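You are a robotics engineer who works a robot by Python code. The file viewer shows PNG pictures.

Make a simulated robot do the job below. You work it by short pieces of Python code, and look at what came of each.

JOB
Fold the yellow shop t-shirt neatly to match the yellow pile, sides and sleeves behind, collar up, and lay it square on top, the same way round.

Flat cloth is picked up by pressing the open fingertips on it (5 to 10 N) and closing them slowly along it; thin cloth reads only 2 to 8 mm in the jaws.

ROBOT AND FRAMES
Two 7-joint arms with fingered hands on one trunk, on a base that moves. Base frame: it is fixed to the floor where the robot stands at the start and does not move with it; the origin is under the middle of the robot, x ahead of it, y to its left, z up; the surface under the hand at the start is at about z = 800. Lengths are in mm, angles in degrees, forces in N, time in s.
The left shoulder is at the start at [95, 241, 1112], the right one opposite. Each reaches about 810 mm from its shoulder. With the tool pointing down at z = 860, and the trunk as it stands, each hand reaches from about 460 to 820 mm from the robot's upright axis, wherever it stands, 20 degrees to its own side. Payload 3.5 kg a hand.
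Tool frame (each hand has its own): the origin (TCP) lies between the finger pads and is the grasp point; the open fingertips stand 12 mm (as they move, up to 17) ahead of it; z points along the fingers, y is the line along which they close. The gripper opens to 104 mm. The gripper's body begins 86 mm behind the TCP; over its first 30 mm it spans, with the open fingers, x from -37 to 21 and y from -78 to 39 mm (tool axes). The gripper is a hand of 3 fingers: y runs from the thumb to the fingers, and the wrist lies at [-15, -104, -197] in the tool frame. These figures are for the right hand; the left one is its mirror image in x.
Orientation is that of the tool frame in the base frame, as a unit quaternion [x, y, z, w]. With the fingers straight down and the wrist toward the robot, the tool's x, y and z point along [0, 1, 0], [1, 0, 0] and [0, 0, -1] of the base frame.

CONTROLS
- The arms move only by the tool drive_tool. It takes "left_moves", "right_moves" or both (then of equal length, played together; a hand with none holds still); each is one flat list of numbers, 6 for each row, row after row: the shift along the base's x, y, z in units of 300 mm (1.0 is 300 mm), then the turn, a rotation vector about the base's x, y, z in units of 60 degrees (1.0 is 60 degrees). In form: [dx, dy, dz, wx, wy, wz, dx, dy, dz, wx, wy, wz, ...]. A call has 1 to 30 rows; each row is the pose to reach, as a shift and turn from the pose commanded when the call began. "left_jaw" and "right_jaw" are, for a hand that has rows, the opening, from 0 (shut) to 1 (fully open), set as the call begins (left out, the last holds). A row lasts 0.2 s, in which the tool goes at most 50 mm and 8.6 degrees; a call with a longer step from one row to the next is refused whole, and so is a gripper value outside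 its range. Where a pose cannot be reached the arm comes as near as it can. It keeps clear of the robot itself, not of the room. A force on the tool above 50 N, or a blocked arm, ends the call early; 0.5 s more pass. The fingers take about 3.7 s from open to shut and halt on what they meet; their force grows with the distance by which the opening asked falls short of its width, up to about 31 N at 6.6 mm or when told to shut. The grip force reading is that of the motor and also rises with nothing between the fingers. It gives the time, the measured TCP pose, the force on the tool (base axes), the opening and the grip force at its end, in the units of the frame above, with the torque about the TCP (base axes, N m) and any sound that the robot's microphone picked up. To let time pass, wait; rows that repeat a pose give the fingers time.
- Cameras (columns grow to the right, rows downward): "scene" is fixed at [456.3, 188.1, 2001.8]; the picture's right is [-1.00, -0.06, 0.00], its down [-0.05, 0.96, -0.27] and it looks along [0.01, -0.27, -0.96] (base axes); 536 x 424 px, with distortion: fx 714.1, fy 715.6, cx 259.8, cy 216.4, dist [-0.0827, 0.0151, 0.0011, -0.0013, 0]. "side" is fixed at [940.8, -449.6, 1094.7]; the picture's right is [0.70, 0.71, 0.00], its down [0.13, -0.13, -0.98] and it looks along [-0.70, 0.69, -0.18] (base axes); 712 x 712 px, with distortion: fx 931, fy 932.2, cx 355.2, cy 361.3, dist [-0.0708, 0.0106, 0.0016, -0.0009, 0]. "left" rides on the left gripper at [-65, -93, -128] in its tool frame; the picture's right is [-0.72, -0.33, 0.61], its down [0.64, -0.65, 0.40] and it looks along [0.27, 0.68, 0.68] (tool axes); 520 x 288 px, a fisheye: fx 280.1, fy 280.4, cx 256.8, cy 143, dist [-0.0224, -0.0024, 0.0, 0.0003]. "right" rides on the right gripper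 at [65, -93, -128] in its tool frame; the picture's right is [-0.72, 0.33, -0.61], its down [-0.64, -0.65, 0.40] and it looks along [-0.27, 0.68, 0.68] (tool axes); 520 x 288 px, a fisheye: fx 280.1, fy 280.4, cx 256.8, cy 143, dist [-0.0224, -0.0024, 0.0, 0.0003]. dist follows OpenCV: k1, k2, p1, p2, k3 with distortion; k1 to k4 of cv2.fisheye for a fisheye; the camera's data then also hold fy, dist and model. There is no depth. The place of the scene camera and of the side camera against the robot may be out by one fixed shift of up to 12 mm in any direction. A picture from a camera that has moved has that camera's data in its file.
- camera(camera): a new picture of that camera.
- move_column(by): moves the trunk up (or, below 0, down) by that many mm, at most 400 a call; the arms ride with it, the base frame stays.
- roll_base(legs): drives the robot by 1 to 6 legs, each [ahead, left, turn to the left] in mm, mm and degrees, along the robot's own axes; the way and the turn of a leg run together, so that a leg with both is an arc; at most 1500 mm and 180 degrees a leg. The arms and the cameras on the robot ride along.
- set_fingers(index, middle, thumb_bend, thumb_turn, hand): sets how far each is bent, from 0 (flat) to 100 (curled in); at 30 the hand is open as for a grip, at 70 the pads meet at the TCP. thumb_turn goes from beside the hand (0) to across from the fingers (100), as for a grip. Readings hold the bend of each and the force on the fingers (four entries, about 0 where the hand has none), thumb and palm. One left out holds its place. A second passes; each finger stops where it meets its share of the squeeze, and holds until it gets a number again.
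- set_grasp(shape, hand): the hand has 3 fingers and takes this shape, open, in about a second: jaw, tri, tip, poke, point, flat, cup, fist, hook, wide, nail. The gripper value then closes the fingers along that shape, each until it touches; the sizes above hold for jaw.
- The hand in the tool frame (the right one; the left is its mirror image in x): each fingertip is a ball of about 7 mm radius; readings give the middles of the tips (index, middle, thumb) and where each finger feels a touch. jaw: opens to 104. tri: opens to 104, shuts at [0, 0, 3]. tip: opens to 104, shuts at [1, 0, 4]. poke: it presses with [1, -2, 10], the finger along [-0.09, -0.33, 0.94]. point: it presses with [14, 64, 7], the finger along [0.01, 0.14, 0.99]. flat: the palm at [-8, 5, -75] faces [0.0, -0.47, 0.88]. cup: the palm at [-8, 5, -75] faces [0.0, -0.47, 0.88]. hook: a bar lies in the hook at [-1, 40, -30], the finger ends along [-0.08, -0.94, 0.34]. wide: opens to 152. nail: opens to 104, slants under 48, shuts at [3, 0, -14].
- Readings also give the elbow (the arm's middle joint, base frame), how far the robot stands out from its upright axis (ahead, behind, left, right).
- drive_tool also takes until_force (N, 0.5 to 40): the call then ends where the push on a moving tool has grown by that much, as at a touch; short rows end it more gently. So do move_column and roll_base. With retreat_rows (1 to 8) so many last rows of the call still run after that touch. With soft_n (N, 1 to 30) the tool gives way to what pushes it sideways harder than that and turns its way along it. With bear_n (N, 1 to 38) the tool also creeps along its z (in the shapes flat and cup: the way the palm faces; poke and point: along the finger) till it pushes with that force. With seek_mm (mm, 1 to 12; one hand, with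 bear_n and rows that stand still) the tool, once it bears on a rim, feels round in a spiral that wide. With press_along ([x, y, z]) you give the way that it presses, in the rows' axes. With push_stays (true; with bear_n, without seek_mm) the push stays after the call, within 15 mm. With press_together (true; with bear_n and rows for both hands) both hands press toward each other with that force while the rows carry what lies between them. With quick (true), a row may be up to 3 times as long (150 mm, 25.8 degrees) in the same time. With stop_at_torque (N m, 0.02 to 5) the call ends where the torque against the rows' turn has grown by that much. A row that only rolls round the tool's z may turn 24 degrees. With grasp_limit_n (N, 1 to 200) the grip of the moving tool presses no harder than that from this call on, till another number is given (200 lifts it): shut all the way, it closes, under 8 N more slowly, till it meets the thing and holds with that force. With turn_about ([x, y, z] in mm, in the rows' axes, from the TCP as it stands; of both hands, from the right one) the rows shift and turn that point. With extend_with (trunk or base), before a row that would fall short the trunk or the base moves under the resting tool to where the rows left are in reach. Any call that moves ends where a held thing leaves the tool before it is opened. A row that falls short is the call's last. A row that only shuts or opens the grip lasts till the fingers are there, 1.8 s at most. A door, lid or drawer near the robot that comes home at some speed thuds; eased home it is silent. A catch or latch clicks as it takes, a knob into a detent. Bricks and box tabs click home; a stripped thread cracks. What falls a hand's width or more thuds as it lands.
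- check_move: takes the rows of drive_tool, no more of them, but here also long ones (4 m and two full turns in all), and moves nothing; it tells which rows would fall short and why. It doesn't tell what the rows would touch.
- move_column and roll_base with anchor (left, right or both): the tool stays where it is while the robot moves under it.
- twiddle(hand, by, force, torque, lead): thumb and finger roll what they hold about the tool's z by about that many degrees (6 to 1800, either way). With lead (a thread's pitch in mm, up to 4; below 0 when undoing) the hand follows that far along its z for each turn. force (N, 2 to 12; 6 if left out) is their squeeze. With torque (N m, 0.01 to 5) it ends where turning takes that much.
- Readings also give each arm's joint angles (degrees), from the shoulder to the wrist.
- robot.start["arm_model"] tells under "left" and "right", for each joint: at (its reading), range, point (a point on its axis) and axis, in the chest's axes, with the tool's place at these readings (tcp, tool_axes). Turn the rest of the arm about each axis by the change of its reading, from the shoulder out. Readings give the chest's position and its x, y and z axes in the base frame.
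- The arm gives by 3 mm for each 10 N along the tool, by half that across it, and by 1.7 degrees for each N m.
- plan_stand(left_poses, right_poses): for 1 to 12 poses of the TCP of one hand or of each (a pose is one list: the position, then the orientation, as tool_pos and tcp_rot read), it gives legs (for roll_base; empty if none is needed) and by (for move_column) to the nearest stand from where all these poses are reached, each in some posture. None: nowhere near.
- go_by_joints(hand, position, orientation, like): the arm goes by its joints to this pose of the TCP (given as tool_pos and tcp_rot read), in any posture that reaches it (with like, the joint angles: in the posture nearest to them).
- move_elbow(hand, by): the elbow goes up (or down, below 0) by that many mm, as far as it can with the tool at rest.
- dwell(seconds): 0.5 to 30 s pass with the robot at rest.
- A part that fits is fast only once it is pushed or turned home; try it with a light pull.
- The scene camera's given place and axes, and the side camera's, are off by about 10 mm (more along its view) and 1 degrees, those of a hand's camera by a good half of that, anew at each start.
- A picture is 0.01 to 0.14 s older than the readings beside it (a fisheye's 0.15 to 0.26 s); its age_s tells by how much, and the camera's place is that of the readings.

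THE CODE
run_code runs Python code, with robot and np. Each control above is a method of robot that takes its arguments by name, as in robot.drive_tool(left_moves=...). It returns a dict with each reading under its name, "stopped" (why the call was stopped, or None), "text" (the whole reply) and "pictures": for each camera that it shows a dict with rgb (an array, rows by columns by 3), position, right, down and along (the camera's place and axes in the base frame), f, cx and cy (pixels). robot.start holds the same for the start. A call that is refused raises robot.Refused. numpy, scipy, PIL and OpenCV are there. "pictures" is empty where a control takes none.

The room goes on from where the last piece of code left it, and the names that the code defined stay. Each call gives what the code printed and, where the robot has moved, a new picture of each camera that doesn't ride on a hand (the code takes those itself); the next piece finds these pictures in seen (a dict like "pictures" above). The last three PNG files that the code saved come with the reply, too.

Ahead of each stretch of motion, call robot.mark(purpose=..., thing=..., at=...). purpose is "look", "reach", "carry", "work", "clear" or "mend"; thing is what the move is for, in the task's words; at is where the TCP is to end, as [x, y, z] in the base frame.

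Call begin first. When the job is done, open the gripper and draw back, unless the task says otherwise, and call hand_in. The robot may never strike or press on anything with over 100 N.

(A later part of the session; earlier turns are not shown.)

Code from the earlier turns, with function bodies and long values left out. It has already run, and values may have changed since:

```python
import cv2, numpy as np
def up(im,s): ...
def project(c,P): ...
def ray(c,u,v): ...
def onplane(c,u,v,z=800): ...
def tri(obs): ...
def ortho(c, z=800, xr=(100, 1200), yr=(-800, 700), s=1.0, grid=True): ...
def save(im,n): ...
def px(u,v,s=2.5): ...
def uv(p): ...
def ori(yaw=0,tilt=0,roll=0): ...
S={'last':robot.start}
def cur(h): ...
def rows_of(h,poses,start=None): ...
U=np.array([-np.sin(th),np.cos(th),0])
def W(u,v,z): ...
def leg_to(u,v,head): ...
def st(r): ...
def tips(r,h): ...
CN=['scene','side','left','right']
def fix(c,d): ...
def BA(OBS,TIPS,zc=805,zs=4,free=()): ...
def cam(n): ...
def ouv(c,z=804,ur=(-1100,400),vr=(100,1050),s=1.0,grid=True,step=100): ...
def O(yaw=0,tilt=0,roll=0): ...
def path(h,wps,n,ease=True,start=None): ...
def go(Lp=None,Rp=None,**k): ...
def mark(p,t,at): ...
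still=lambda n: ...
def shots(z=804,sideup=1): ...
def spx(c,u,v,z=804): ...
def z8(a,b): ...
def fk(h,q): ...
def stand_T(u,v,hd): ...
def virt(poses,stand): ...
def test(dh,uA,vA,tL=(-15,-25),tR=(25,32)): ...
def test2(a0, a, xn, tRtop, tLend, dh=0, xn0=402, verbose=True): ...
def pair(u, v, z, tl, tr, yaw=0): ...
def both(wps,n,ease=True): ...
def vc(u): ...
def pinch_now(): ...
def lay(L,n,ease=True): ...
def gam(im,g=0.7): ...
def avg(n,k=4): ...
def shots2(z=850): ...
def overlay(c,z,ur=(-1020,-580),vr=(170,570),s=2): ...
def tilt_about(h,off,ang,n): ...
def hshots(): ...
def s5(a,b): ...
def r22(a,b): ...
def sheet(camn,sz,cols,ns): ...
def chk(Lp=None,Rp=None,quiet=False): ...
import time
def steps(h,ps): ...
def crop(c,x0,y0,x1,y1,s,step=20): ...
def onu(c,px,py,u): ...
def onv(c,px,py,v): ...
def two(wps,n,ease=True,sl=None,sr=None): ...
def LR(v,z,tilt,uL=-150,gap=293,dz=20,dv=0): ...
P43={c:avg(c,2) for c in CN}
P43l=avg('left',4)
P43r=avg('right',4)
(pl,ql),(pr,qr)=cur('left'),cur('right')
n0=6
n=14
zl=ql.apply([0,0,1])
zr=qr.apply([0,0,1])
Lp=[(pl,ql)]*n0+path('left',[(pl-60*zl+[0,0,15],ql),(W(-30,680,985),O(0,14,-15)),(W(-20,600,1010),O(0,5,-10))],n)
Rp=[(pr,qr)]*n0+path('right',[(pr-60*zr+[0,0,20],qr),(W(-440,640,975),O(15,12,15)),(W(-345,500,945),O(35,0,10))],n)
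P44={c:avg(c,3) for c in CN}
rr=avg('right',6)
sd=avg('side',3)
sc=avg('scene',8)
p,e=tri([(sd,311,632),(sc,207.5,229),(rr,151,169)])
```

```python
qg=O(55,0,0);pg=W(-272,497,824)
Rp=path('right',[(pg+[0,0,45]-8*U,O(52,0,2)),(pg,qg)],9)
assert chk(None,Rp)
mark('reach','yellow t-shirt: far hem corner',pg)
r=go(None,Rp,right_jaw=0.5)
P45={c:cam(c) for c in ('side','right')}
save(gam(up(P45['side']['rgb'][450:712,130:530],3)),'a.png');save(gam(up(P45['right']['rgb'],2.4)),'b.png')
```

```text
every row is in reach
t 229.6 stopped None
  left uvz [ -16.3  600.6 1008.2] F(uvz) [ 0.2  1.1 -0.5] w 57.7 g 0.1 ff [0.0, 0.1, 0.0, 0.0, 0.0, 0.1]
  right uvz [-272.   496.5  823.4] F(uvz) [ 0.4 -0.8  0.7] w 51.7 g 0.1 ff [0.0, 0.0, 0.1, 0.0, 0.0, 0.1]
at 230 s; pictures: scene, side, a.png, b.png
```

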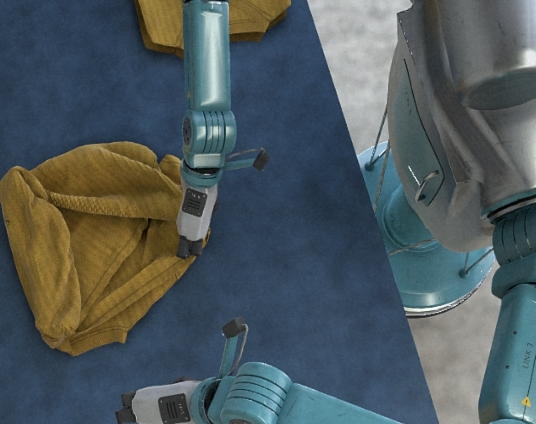

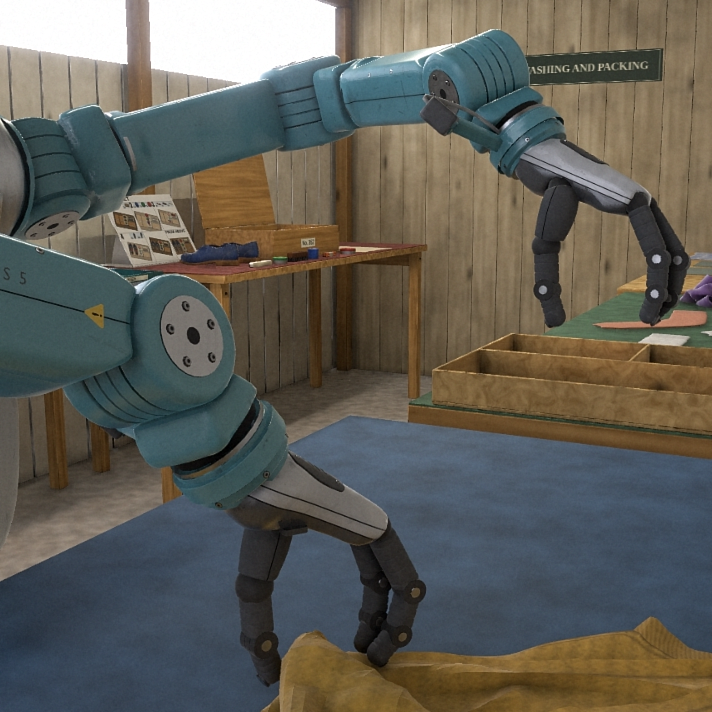

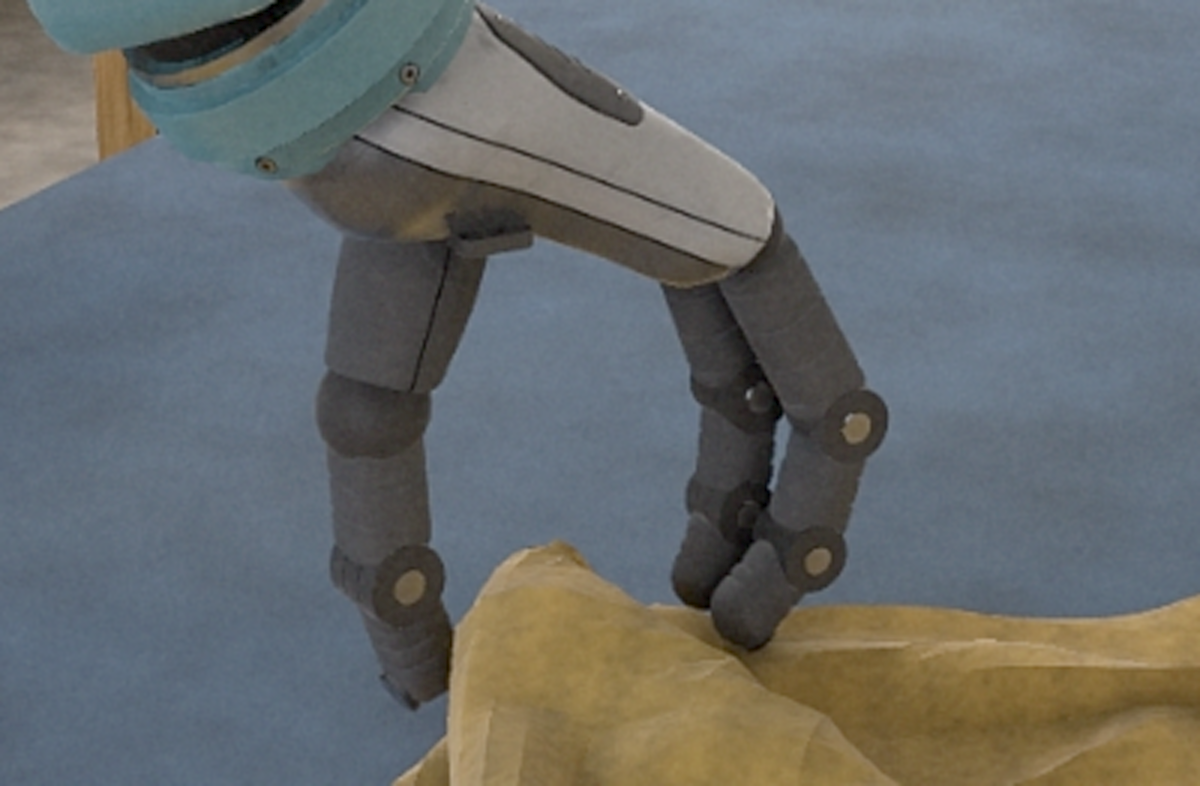

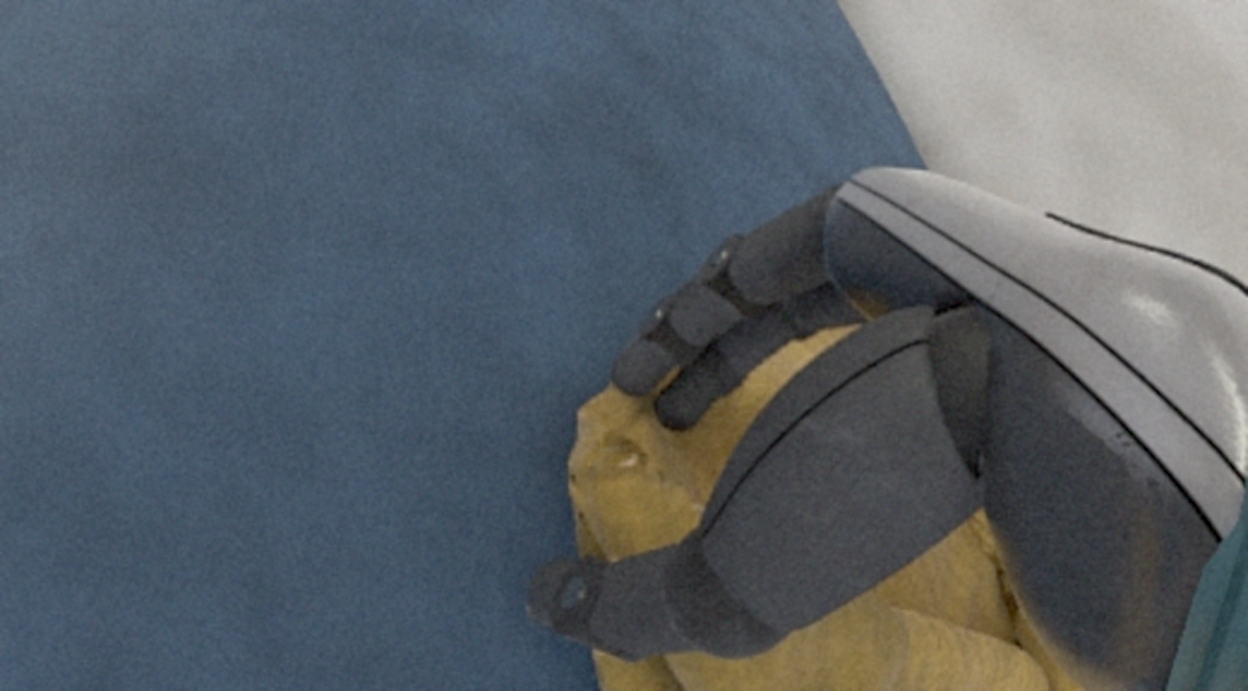

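```python
p,q=cur('right')
Rp=[(p+[0,0,-3],q)]*6
r=go(None,Rp,right_jaw=0.0);print(r['right_fingertips'])
Rp=path('right',[(W(-290,495,900),O(45,0,5)),(W(-345,495,985),O(30,0,10))],8)
assert chk(None,Rp)
mark('mend','yellow t-shirt: peel the hem half back',W(-600,490,1090))
r=go(None,Rp)
P46={c:cam(c) for c in CN}
save(gam(ouv(P46['scene'],z=815,ur=(-620,-60),vr=(350,880),s=2,step=100),.7),'a.png');save(gam(up(P46['right']['rgb'],2.2)),'b.png')
```

```text
t 231.4 stopped None
  left uvz [ -16.2  600.5 1008.3] F(uvz) [ 0.1  0.9 -0.4] w 57.7 g 0.1 ff [0.1, 0.1, 0.0, 0.0, 0.0, 0.1]
  right uvz [-271.8  496.5  821.6] F(uvz) [ 0.  -0.1  0.5] w 10.6 g 0.1 ff [0.0, 0.0, 0.1, 0.1, 0.0, 0.0]
[[6.2, 11.6, 4.3], [-11.2, 11.6, 3.8], [-0.2, -15.2, 3.3]]
   every row is in reach
t 233.7 stopped None
  left uvz [ -16.2  600.5 1008.2] F(uvz) [0.5 0.8 0.1] w 57.7 g 0.1 ff [0.1, 0.0, 0.0, 0.1, 0.0, 0.0]
  right uvz [-345.7  495.5  984.4] F(uvz) [ 0.5 -0.3 -0.1] w 0.0 g 31.2 ff [0.0, 0.1, 0.0, 0.1, 0.0, 0.0]
at 234 s; pictures: scene, side, a.png, b.png
```

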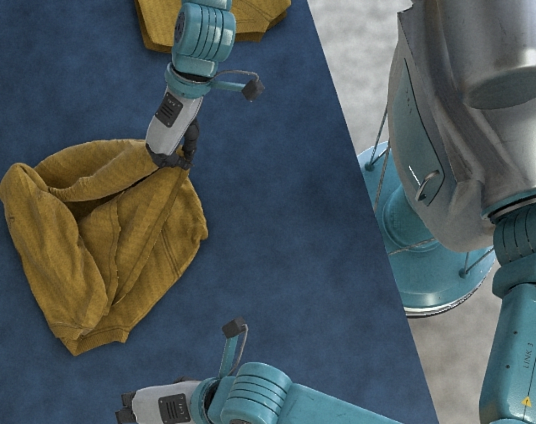

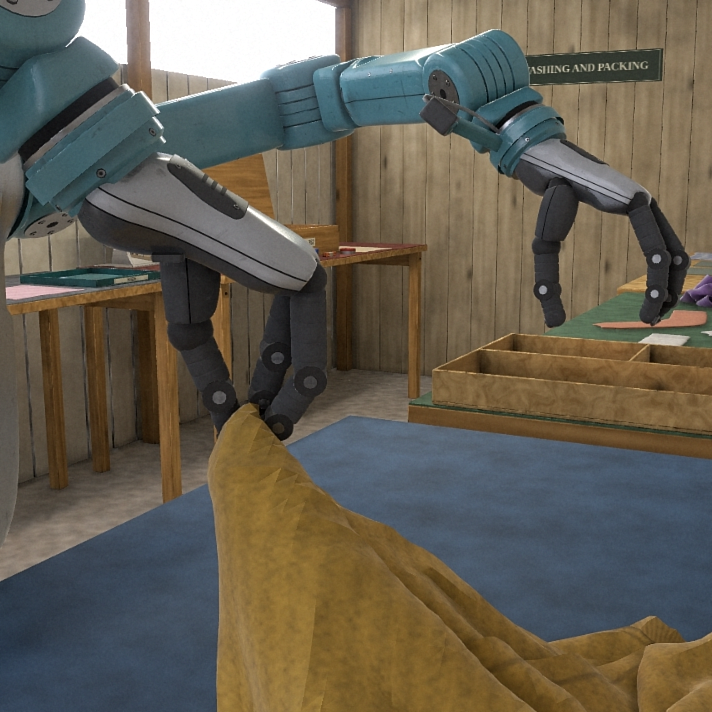

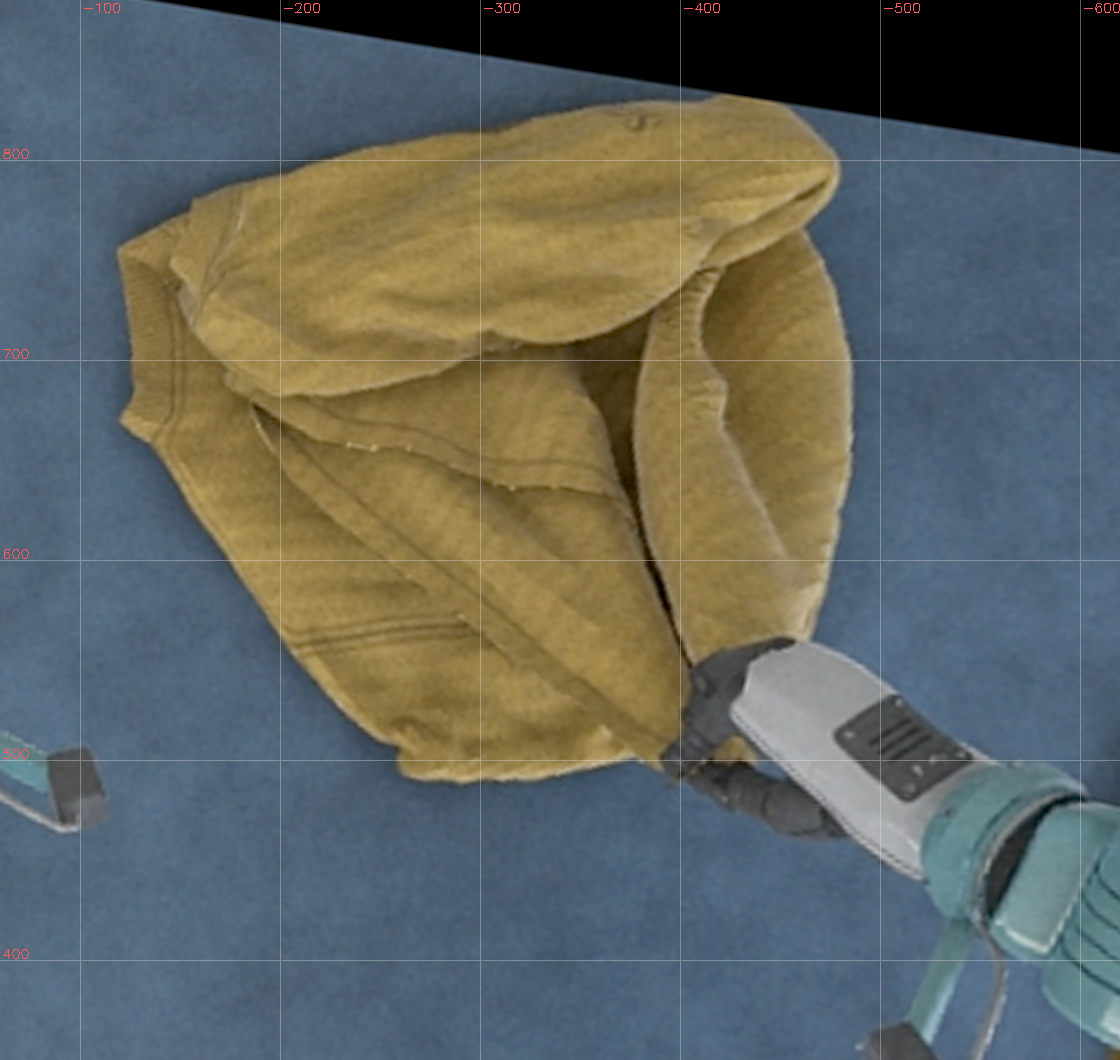

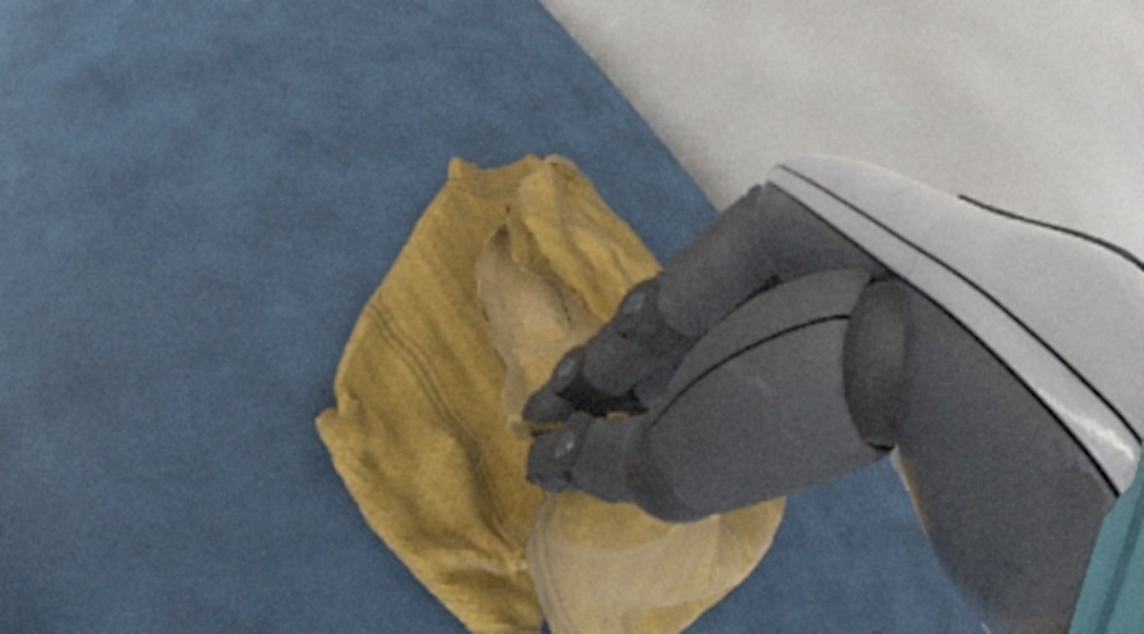

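```python
n=12
Rp=path('right',[(W(-480,505,1040),O(10,0,15))],9);Rp+=[Rp[-1]]*3
Lp=path('left',[(W(-130,580,950),O(0,0,-5)),(W(-222,567,870),O(0,0,0))],n)
assert chk(Lp,Rp)
mark('reach','yellow t-shirt: shoulder seam',W(-232,567,812))
r=go(Lp,Rp,left_jaw=0.52)
P47={c:avg(c,2) for c in CN}
save(gam(ouv(P47['scene'],z=805,ur=(-620,-60),vr=(350,880),s=2,step=100),.7),'a.png');save(gam(up(P47['left']['rgb'],2.2)),'b.png')
save(gam(ouv(P47['left'],z=803,ur=(-400,-100),vr=(450,750),s=3,step=50),.7),'h.png')
```

```text
every row is in reach
t 237.3 stopped None
  left uvz [-222.4  567.4  869.8] F(uvz) [-0.1  0.7 -0.3] w 54.7 g 0.2 ff [0.0, 0.0, 0.0, 0.0, 0.1, 0.0]
  right uvz [-479.2  504.7 1040.2] F(uvz) [ 0.7 -0.4 -0.1] w 0.0 g 31.3 ff [0.1, 0.1, 0.0, 0.1, 0.0, 0.0]
at 238 s; pictures: scene, side, a.png, b.png, h.png
```

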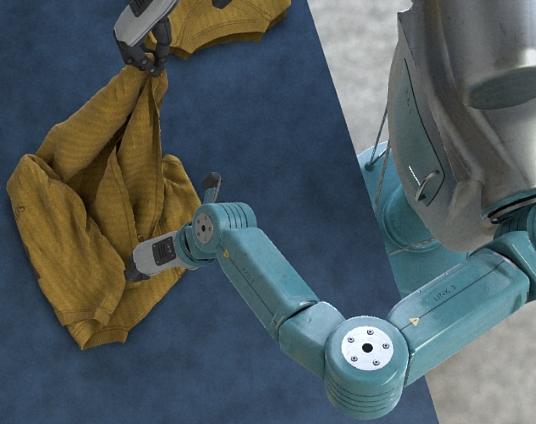

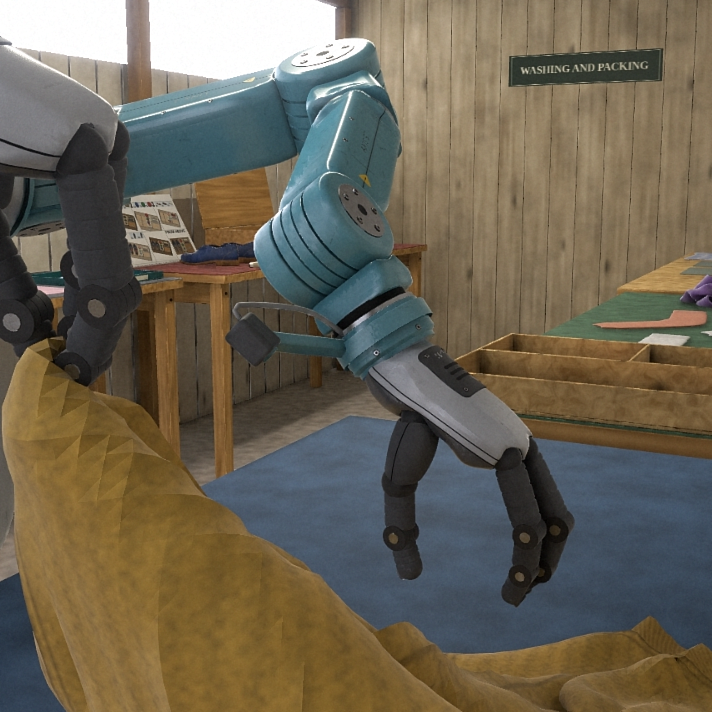

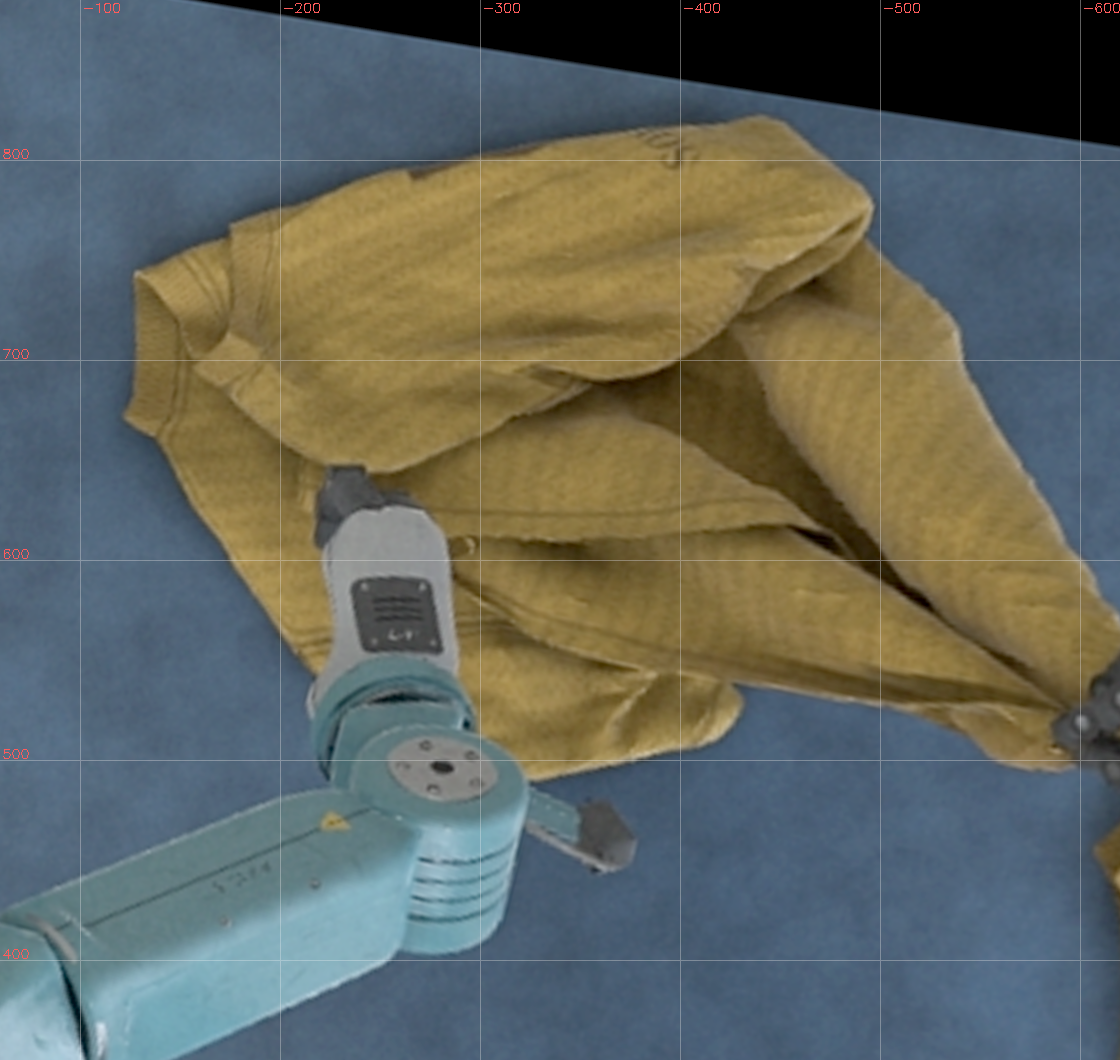

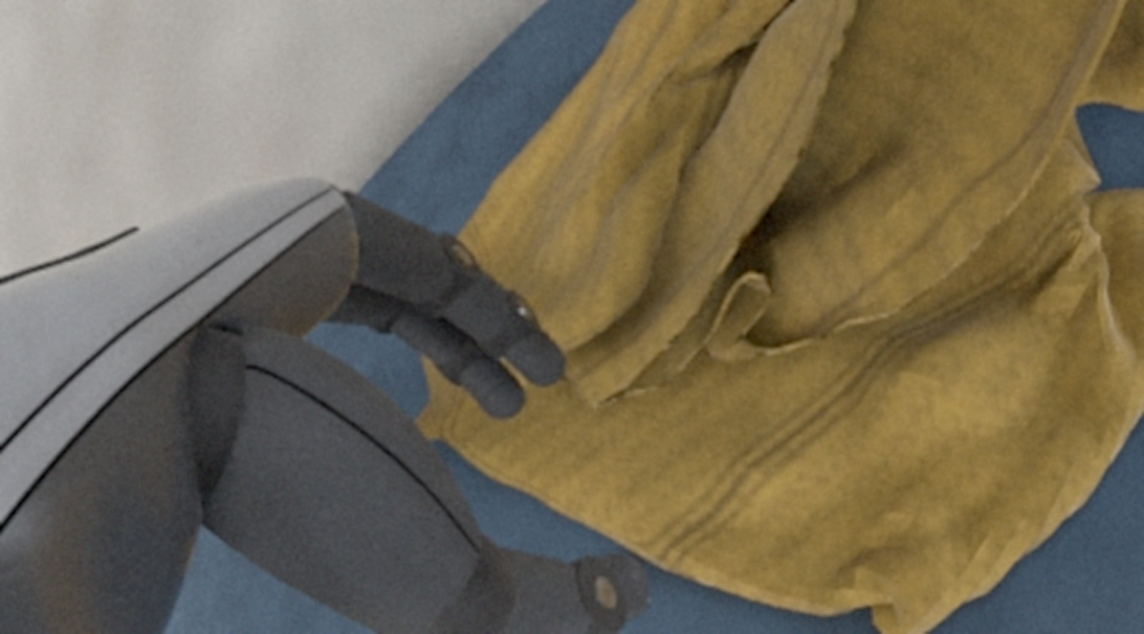

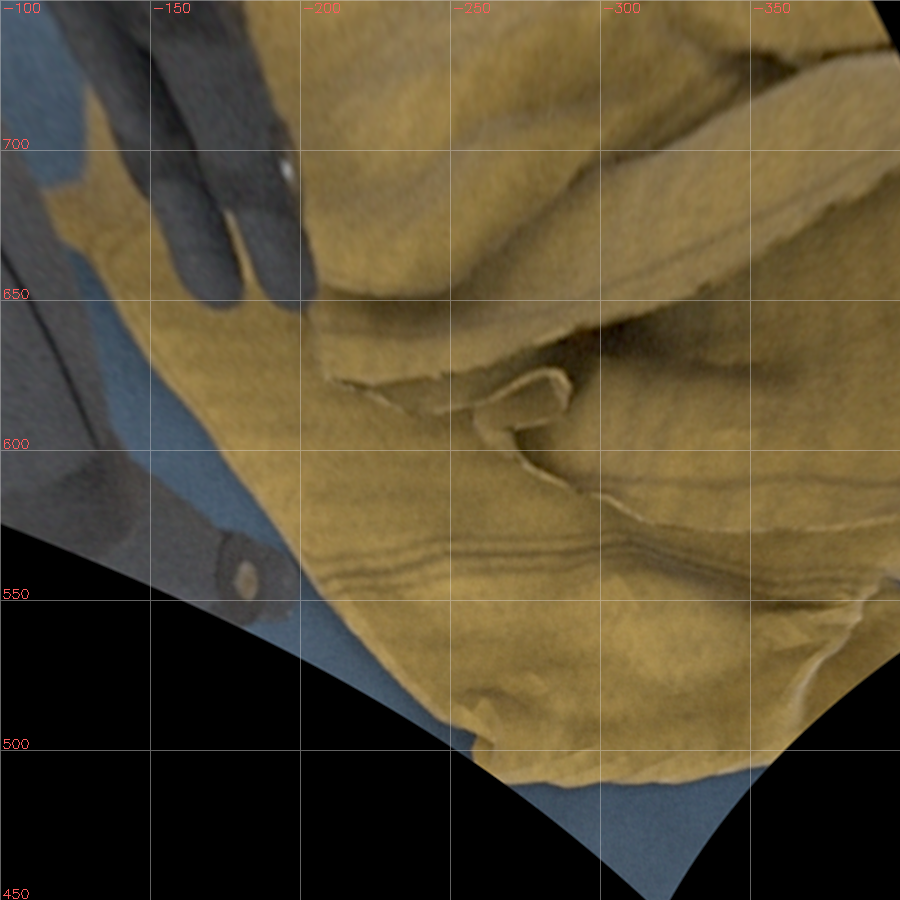

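```python
Lp=path('left',[(W(-228,558,816),O(0,0,0))],4)
r=go(Lp,None,left_jaw=0.47)
r=st(robot.drive_tool(left_moves=still(3),bear_n=7))
r=st(robot.drive_tool(left_moves=still(9),left_jaw=0.0,bear_n=7))
print(r['left_fingertips'])
P48={c:cam(c) for c in ('left',)}
save(gam(up(P48['left']['rgb'],2.2)),'b.png')
```

```text
t 238.7 stopped None
  left uvz [-228.6  557.7  816.5] F(uvz) [-0.   1.4 -0.1] w 48.4 g 0.1 ff [0.0, 0.0, 0.0, 0.0, 0.0, 0.1]
  right uvz [-479.2  504.8 1040. ] F(uvz) [ 1.  -0.4 -0.4] w 0.0 g 31.2 ff [0.0, 0.0, 0.0, 0.0, 0.0, 0.0]
t 239.7 stopped None
  left uvz [-228.   558.3  812.2] F(uvz) [0.7 0.3 7.1] w 48.4 g 0.1 ff [0.1, 0.1, 0.0, 0.1, 0.1, 0.1]
  right uvz [-479.2  504.4 1040.3] F(uvz) [ 1.1 -0.5 -0.1] w 0.0 g 30.9 ff [0.1, 0.0, 0.0, 0.1, 0.0, 0.1]
t 244.1 stopped None
  left uvz [-228.7  558.5  812.7] F(uvz) [-0.1  2.1  5. ] w 0.0 g 30.8 ff [0.0, 0.0, 0.0, 0.1, 0.0, 0.1]
  right uvz [-479.3  504.4 1040.3] F(uvz) [ 0.4 -1.  -0.4] w 0.0 g 30.7 ff [0.0, 0.0, 0.0, 0.0, 0.0, 0.1]
[[-5.7, 2.7, 3.9], [12.0, 4.0, 3.4], [1.1, -11.4, 4.7]]
at 244 s; pictures: scene, side, b.png
```

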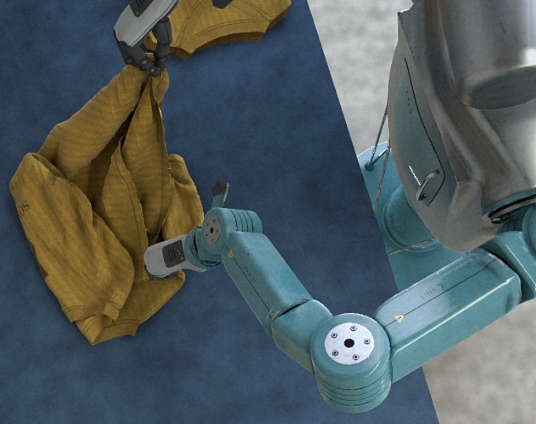

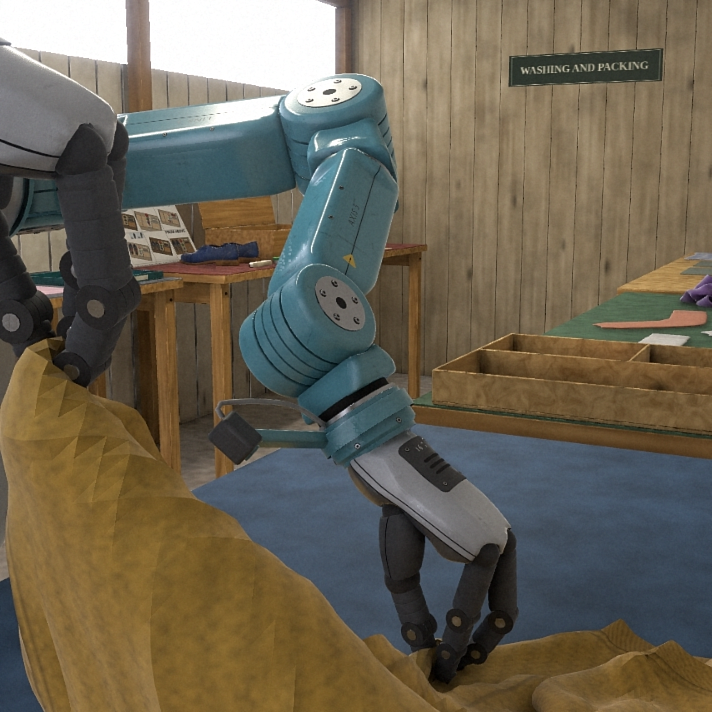

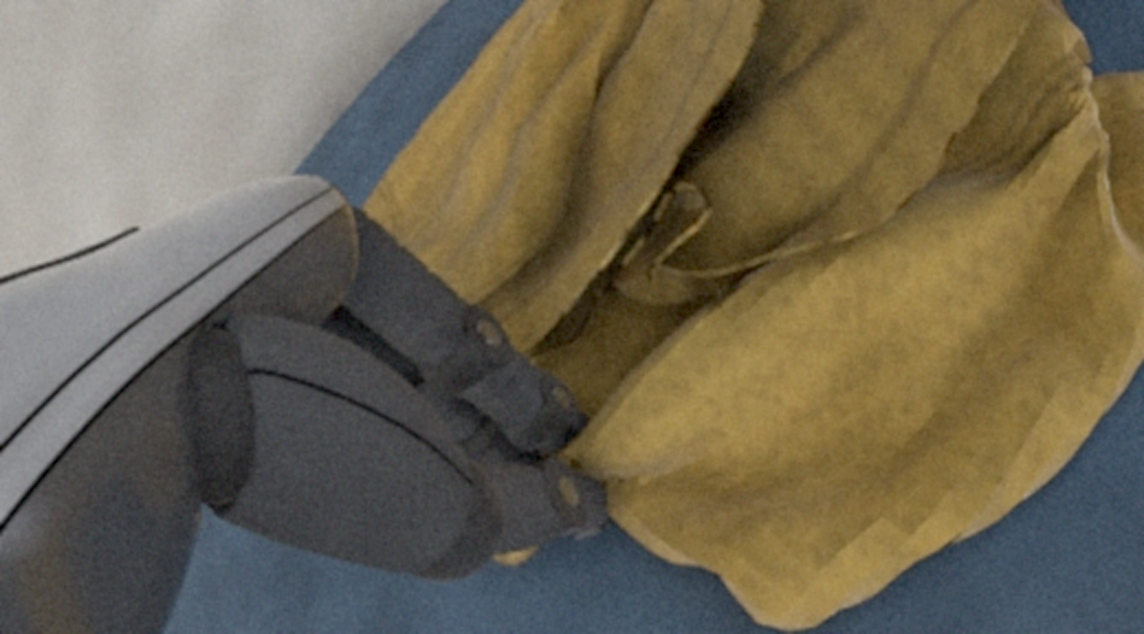

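```python
n=22
Lp=path('left',[(W(-185,575,1000),O(0,8,0)),(W(-70,595,1230),O(0,22,-5)),(W(-15,580,1375),O(0,34,-8))],n)
Rp=path('right',[(W(-515,550,1130),O(5,10,12)),(W(-580,590,1275),O(0,24,10)),(W(-610,580,1385),O(0,34,8))],n)
print(steps('left',Lp),steps('right',Rp),[int(np.linalg.norm(a[0]-b[0])) for a,b in zip(Lp,Rp)])
assert chk(Lp,Rp)
mark('mend','yellow t-shirt: hang it open from one side',Lp[-1][0])
r=go(Lp,Rp)
time.sleep(1.0)
P49={c:avg(c,2) for c in CN}
save(gam(up(P49['scene']['rgb'],2)),'a.png')
save(gam(np.vstack([up(P49['left']['rgb'],2),up(P49['right']['rgb'],2)])),'h.png')
save(gam(up(P49['side']['rgb'],1.4)),'b.png')
```

```text
(np.float64(34.9), np.float64(2.3)) (np.float64(22.6), np.float64(2.3)) [341, 340, 340, 341, 345, 350, 358, 368, 383, 402, 424, 448, 471, 492, 510, 526, 541, 555, 567, 578, 587, 595]
   every row is in reach
t 249.1 stopped None
  left uvz [ -14.4  579.  1371.2] F(uvz) [-1.4  1.7 -1.1] w 0.0 g 30.9 ff [0.0, 0.0, 0.0, 0.0, 0.0, 0.0]
  right uvz [-609.7  580.3 1384.5] F(uvz) [ 4.2  1.4 -2.4] w 0.0 g 31.2 ff [0.0, 0.0, 0.0, 0.0, 0.0, 0.0]
at 250 s; pictures: scene, side, a.png, h.png, b.png
```

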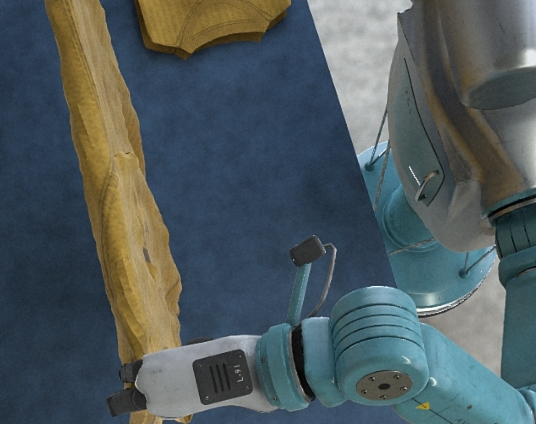

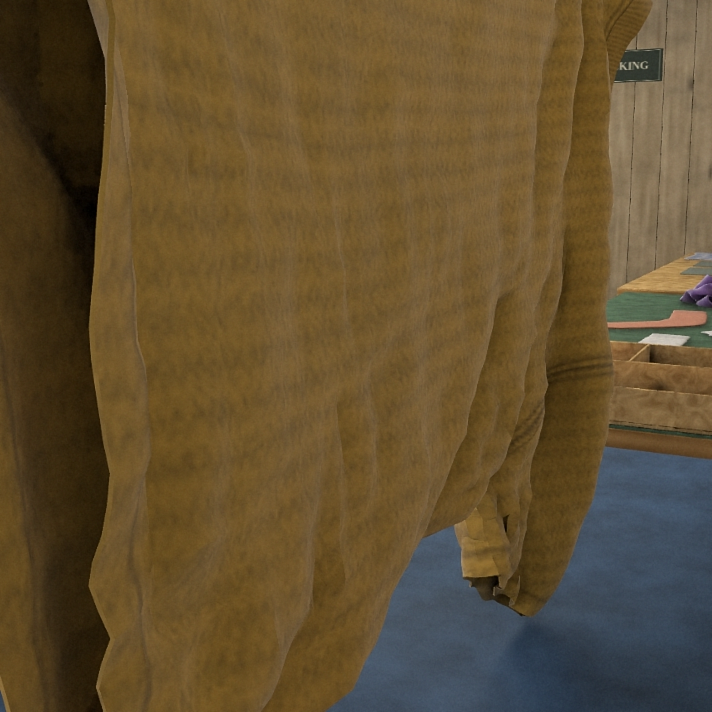

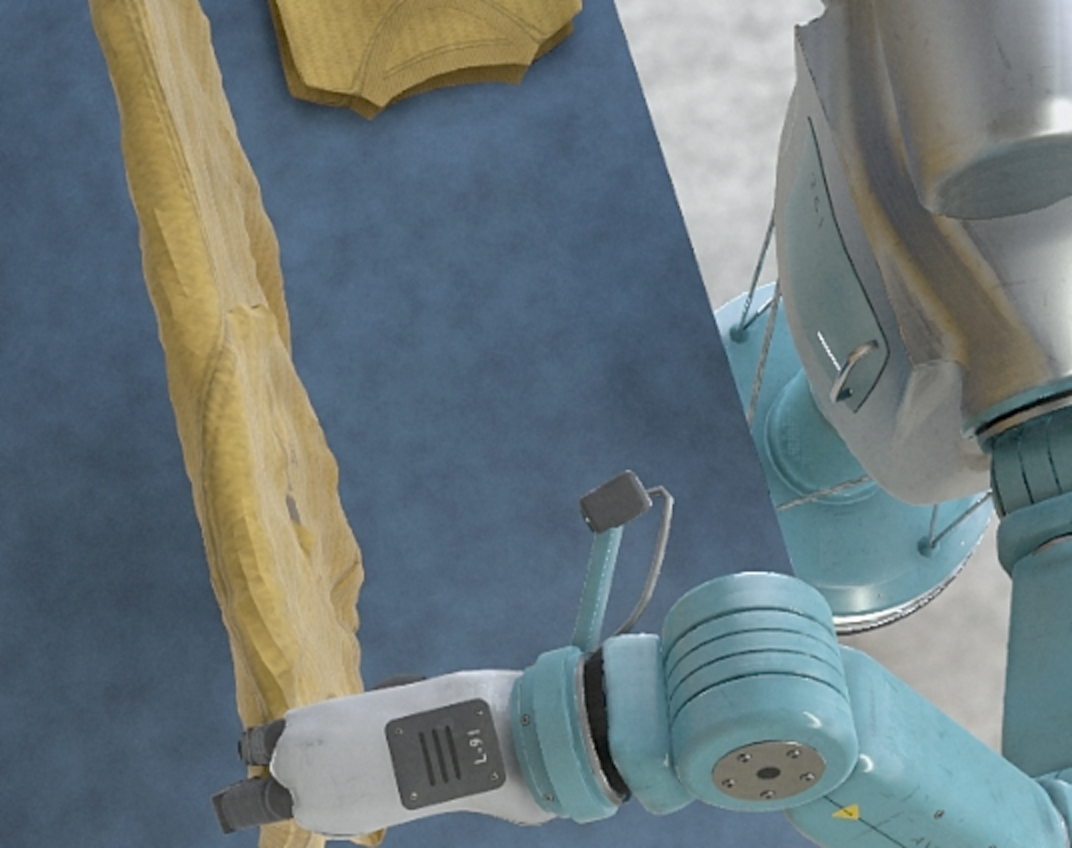

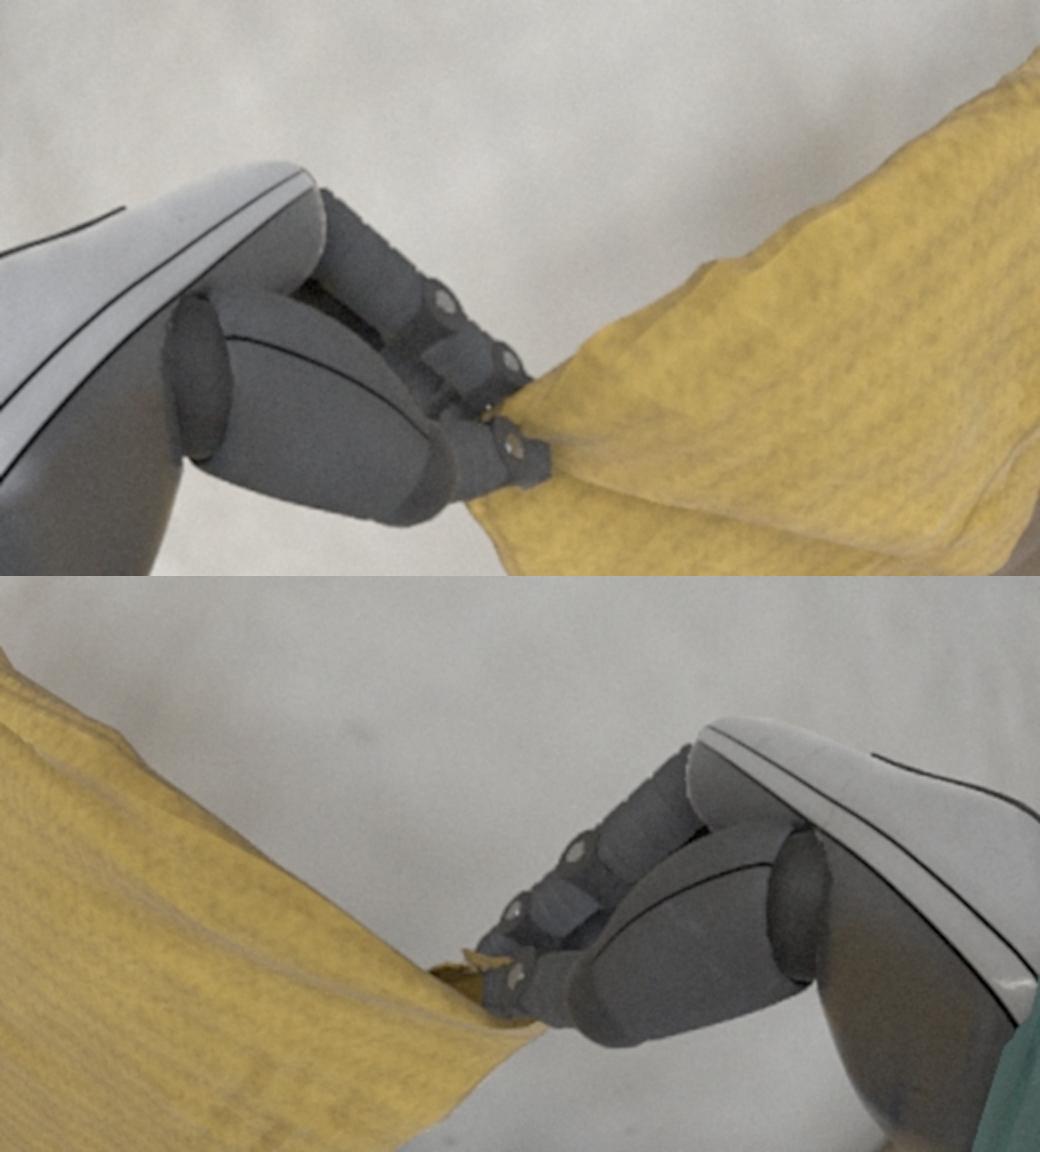

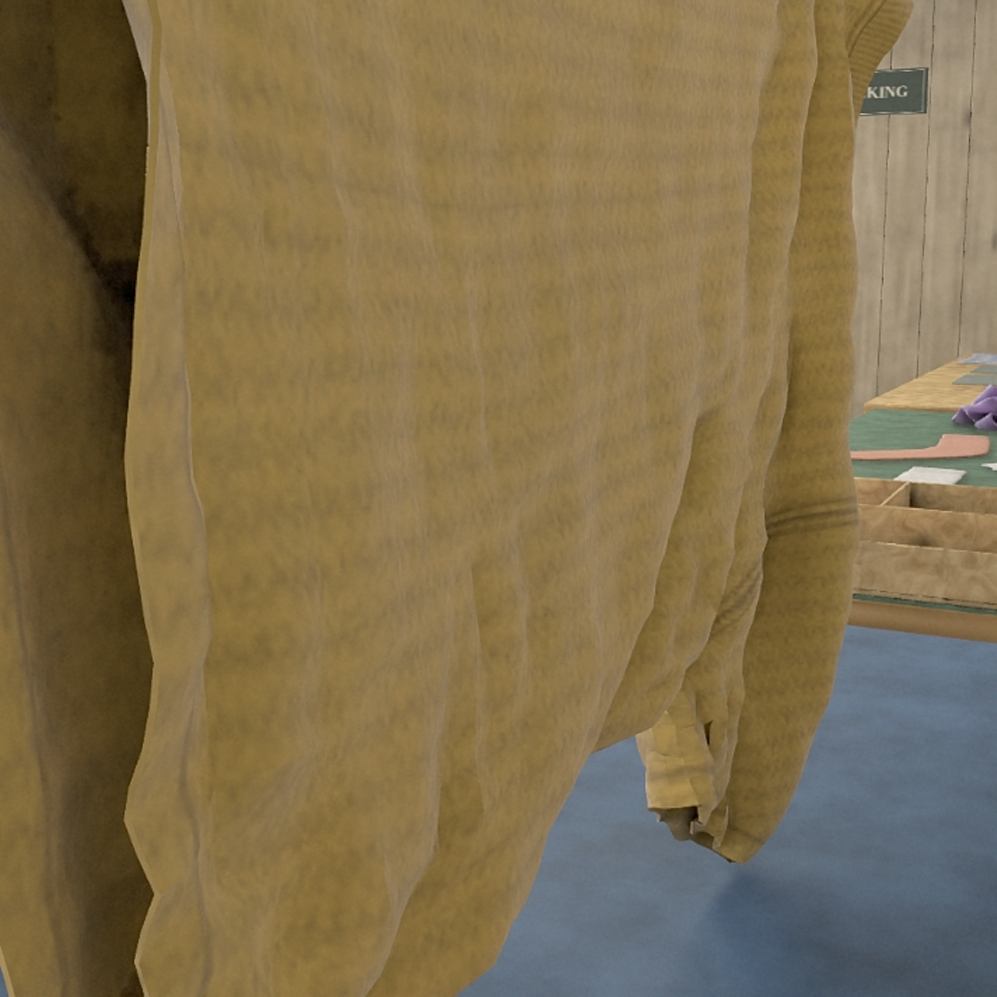

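```python
def LR2(v,z,tilt,uc=-180,gap=594,dz=8,dv=25):
    return (W(uc+gap/2,v,z),O(0,tilt,-8)),(W(uc-gap/2,v+dv,z+dz),O(0,tilt,8))
stand=(-180,-195,18.2)
for v0,v1 in ((270,590),(255,605),(255,575)):
    wps=[LR2(v0,1375,25,dv=0),LR2(v0+55,1270,20,dv=5),LR2(v0+190,1090,18,dv=10),LR2(v1-30,940,22,dv=10),LR2(v1,870,24,dv=10)]
    print(v0,v1);chk(virt([w[0] for w in wps],stand),virt([w[1] for w in wps],stand))
print(S['last']['trunk travel left (down, up)'])
```

```text
270 590
   every row is in reach
255 605
   every row is in reach
255 575
   every row is in reach
[-210.0, 545.0]
at 250 s; pictures: scene, side
```

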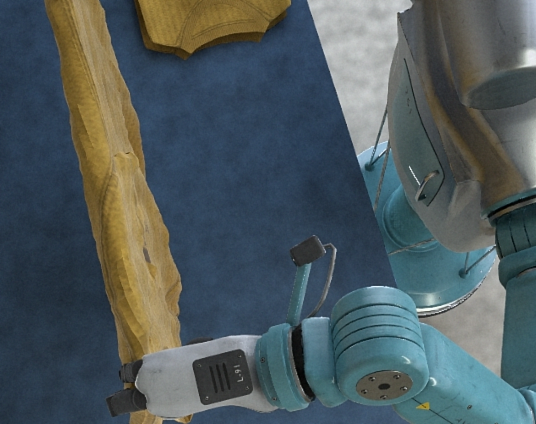

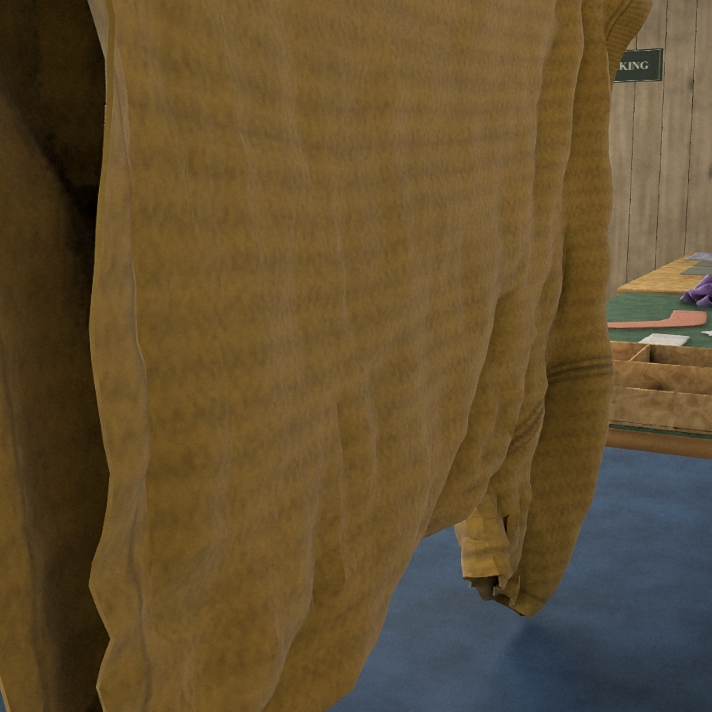

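```python
mark('mend','yellow t-shirt: lay it out open, face up',W(117,600,870))
r=st(robot.roll_base(legs=[leg_to(*stand)]))
x,y,h=r['robot x, y, heading'];B0=uv(np.array([x,y,0]));print(B0,h)
uc=-180;dvb=B0[1]+195
A=two([LR2(258+dvb,1372,25,uc,dz=22,dv=0)],7)
B=two([LR2(305+dvb,1300,21,uc,dz=22,dv=8),LR2(405+dvb,1200,18,uc,dz=18,dv=15),LR2(540+dvb,1040,20,uc,dz=12,dv=22),LR2(590+dvb,930,24,uc,dz=6,dv=22),LR2(595+dvb,872,25,uc,dz=4,dv=22)],22,sl=A[0][-1],sr=A[1][-1])
Lp,Rp=A[0]+B[0],A[1]+B[1];print(steps('left',Lp),steps('right',Rp))
assert chk(Lp,Rp)
r=go(Lp,Rp)
P50={c:avg(c,2) for c in CN}
save(gam(ouv(P50['scene'],z=804,ur=(-620,260),vr=(150,800),s=1.5,step=100),.7),'a.png')
save(gam(up(P50['side']['rgb'],1.4)),'b.png')
```

```text
t 252.2 stopped None
  left uvz [ 112.4  412.8 1371.4] F(uvz) [-1.7  2.  -0.5] w 0.0 g 30.9 ff [0.1, 0.0, 0.0, 0.0, 0.0, 0.0]
  right uvz [-482.6  410.6 1385. ] F(uvz) [ 4.1  1.2 -2.3] w 0.0 g 30.9 ff [0.0, 0.1, 0.0, 0.0, 0.0, 0.0]
[-183.2 -194.6    0. ] 17.8
(np.float64(35.4), np.float64(1.5)) (np.float64(37.2), np.float64(1.6))
   every row is in reach
t 259.3 stopped None
  left uvz [116.4 595.3 871.5] F(uvz) [-1.   1.6 -0.2] w 0.0 g 31.1 ff [0.0, 0.0, 0.0, 0.1, 0.0, 0.0]
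  right uvz [-477.5  617.9  875.4] F(uvz) [ 3.   1.1 -1.5] w 0.0 g 30.4 ff [0.0, 0.1, 0.0, 0.0, 0.1, 0.1]
at 259 s; pictures: scene, side, a.png, b.png
```

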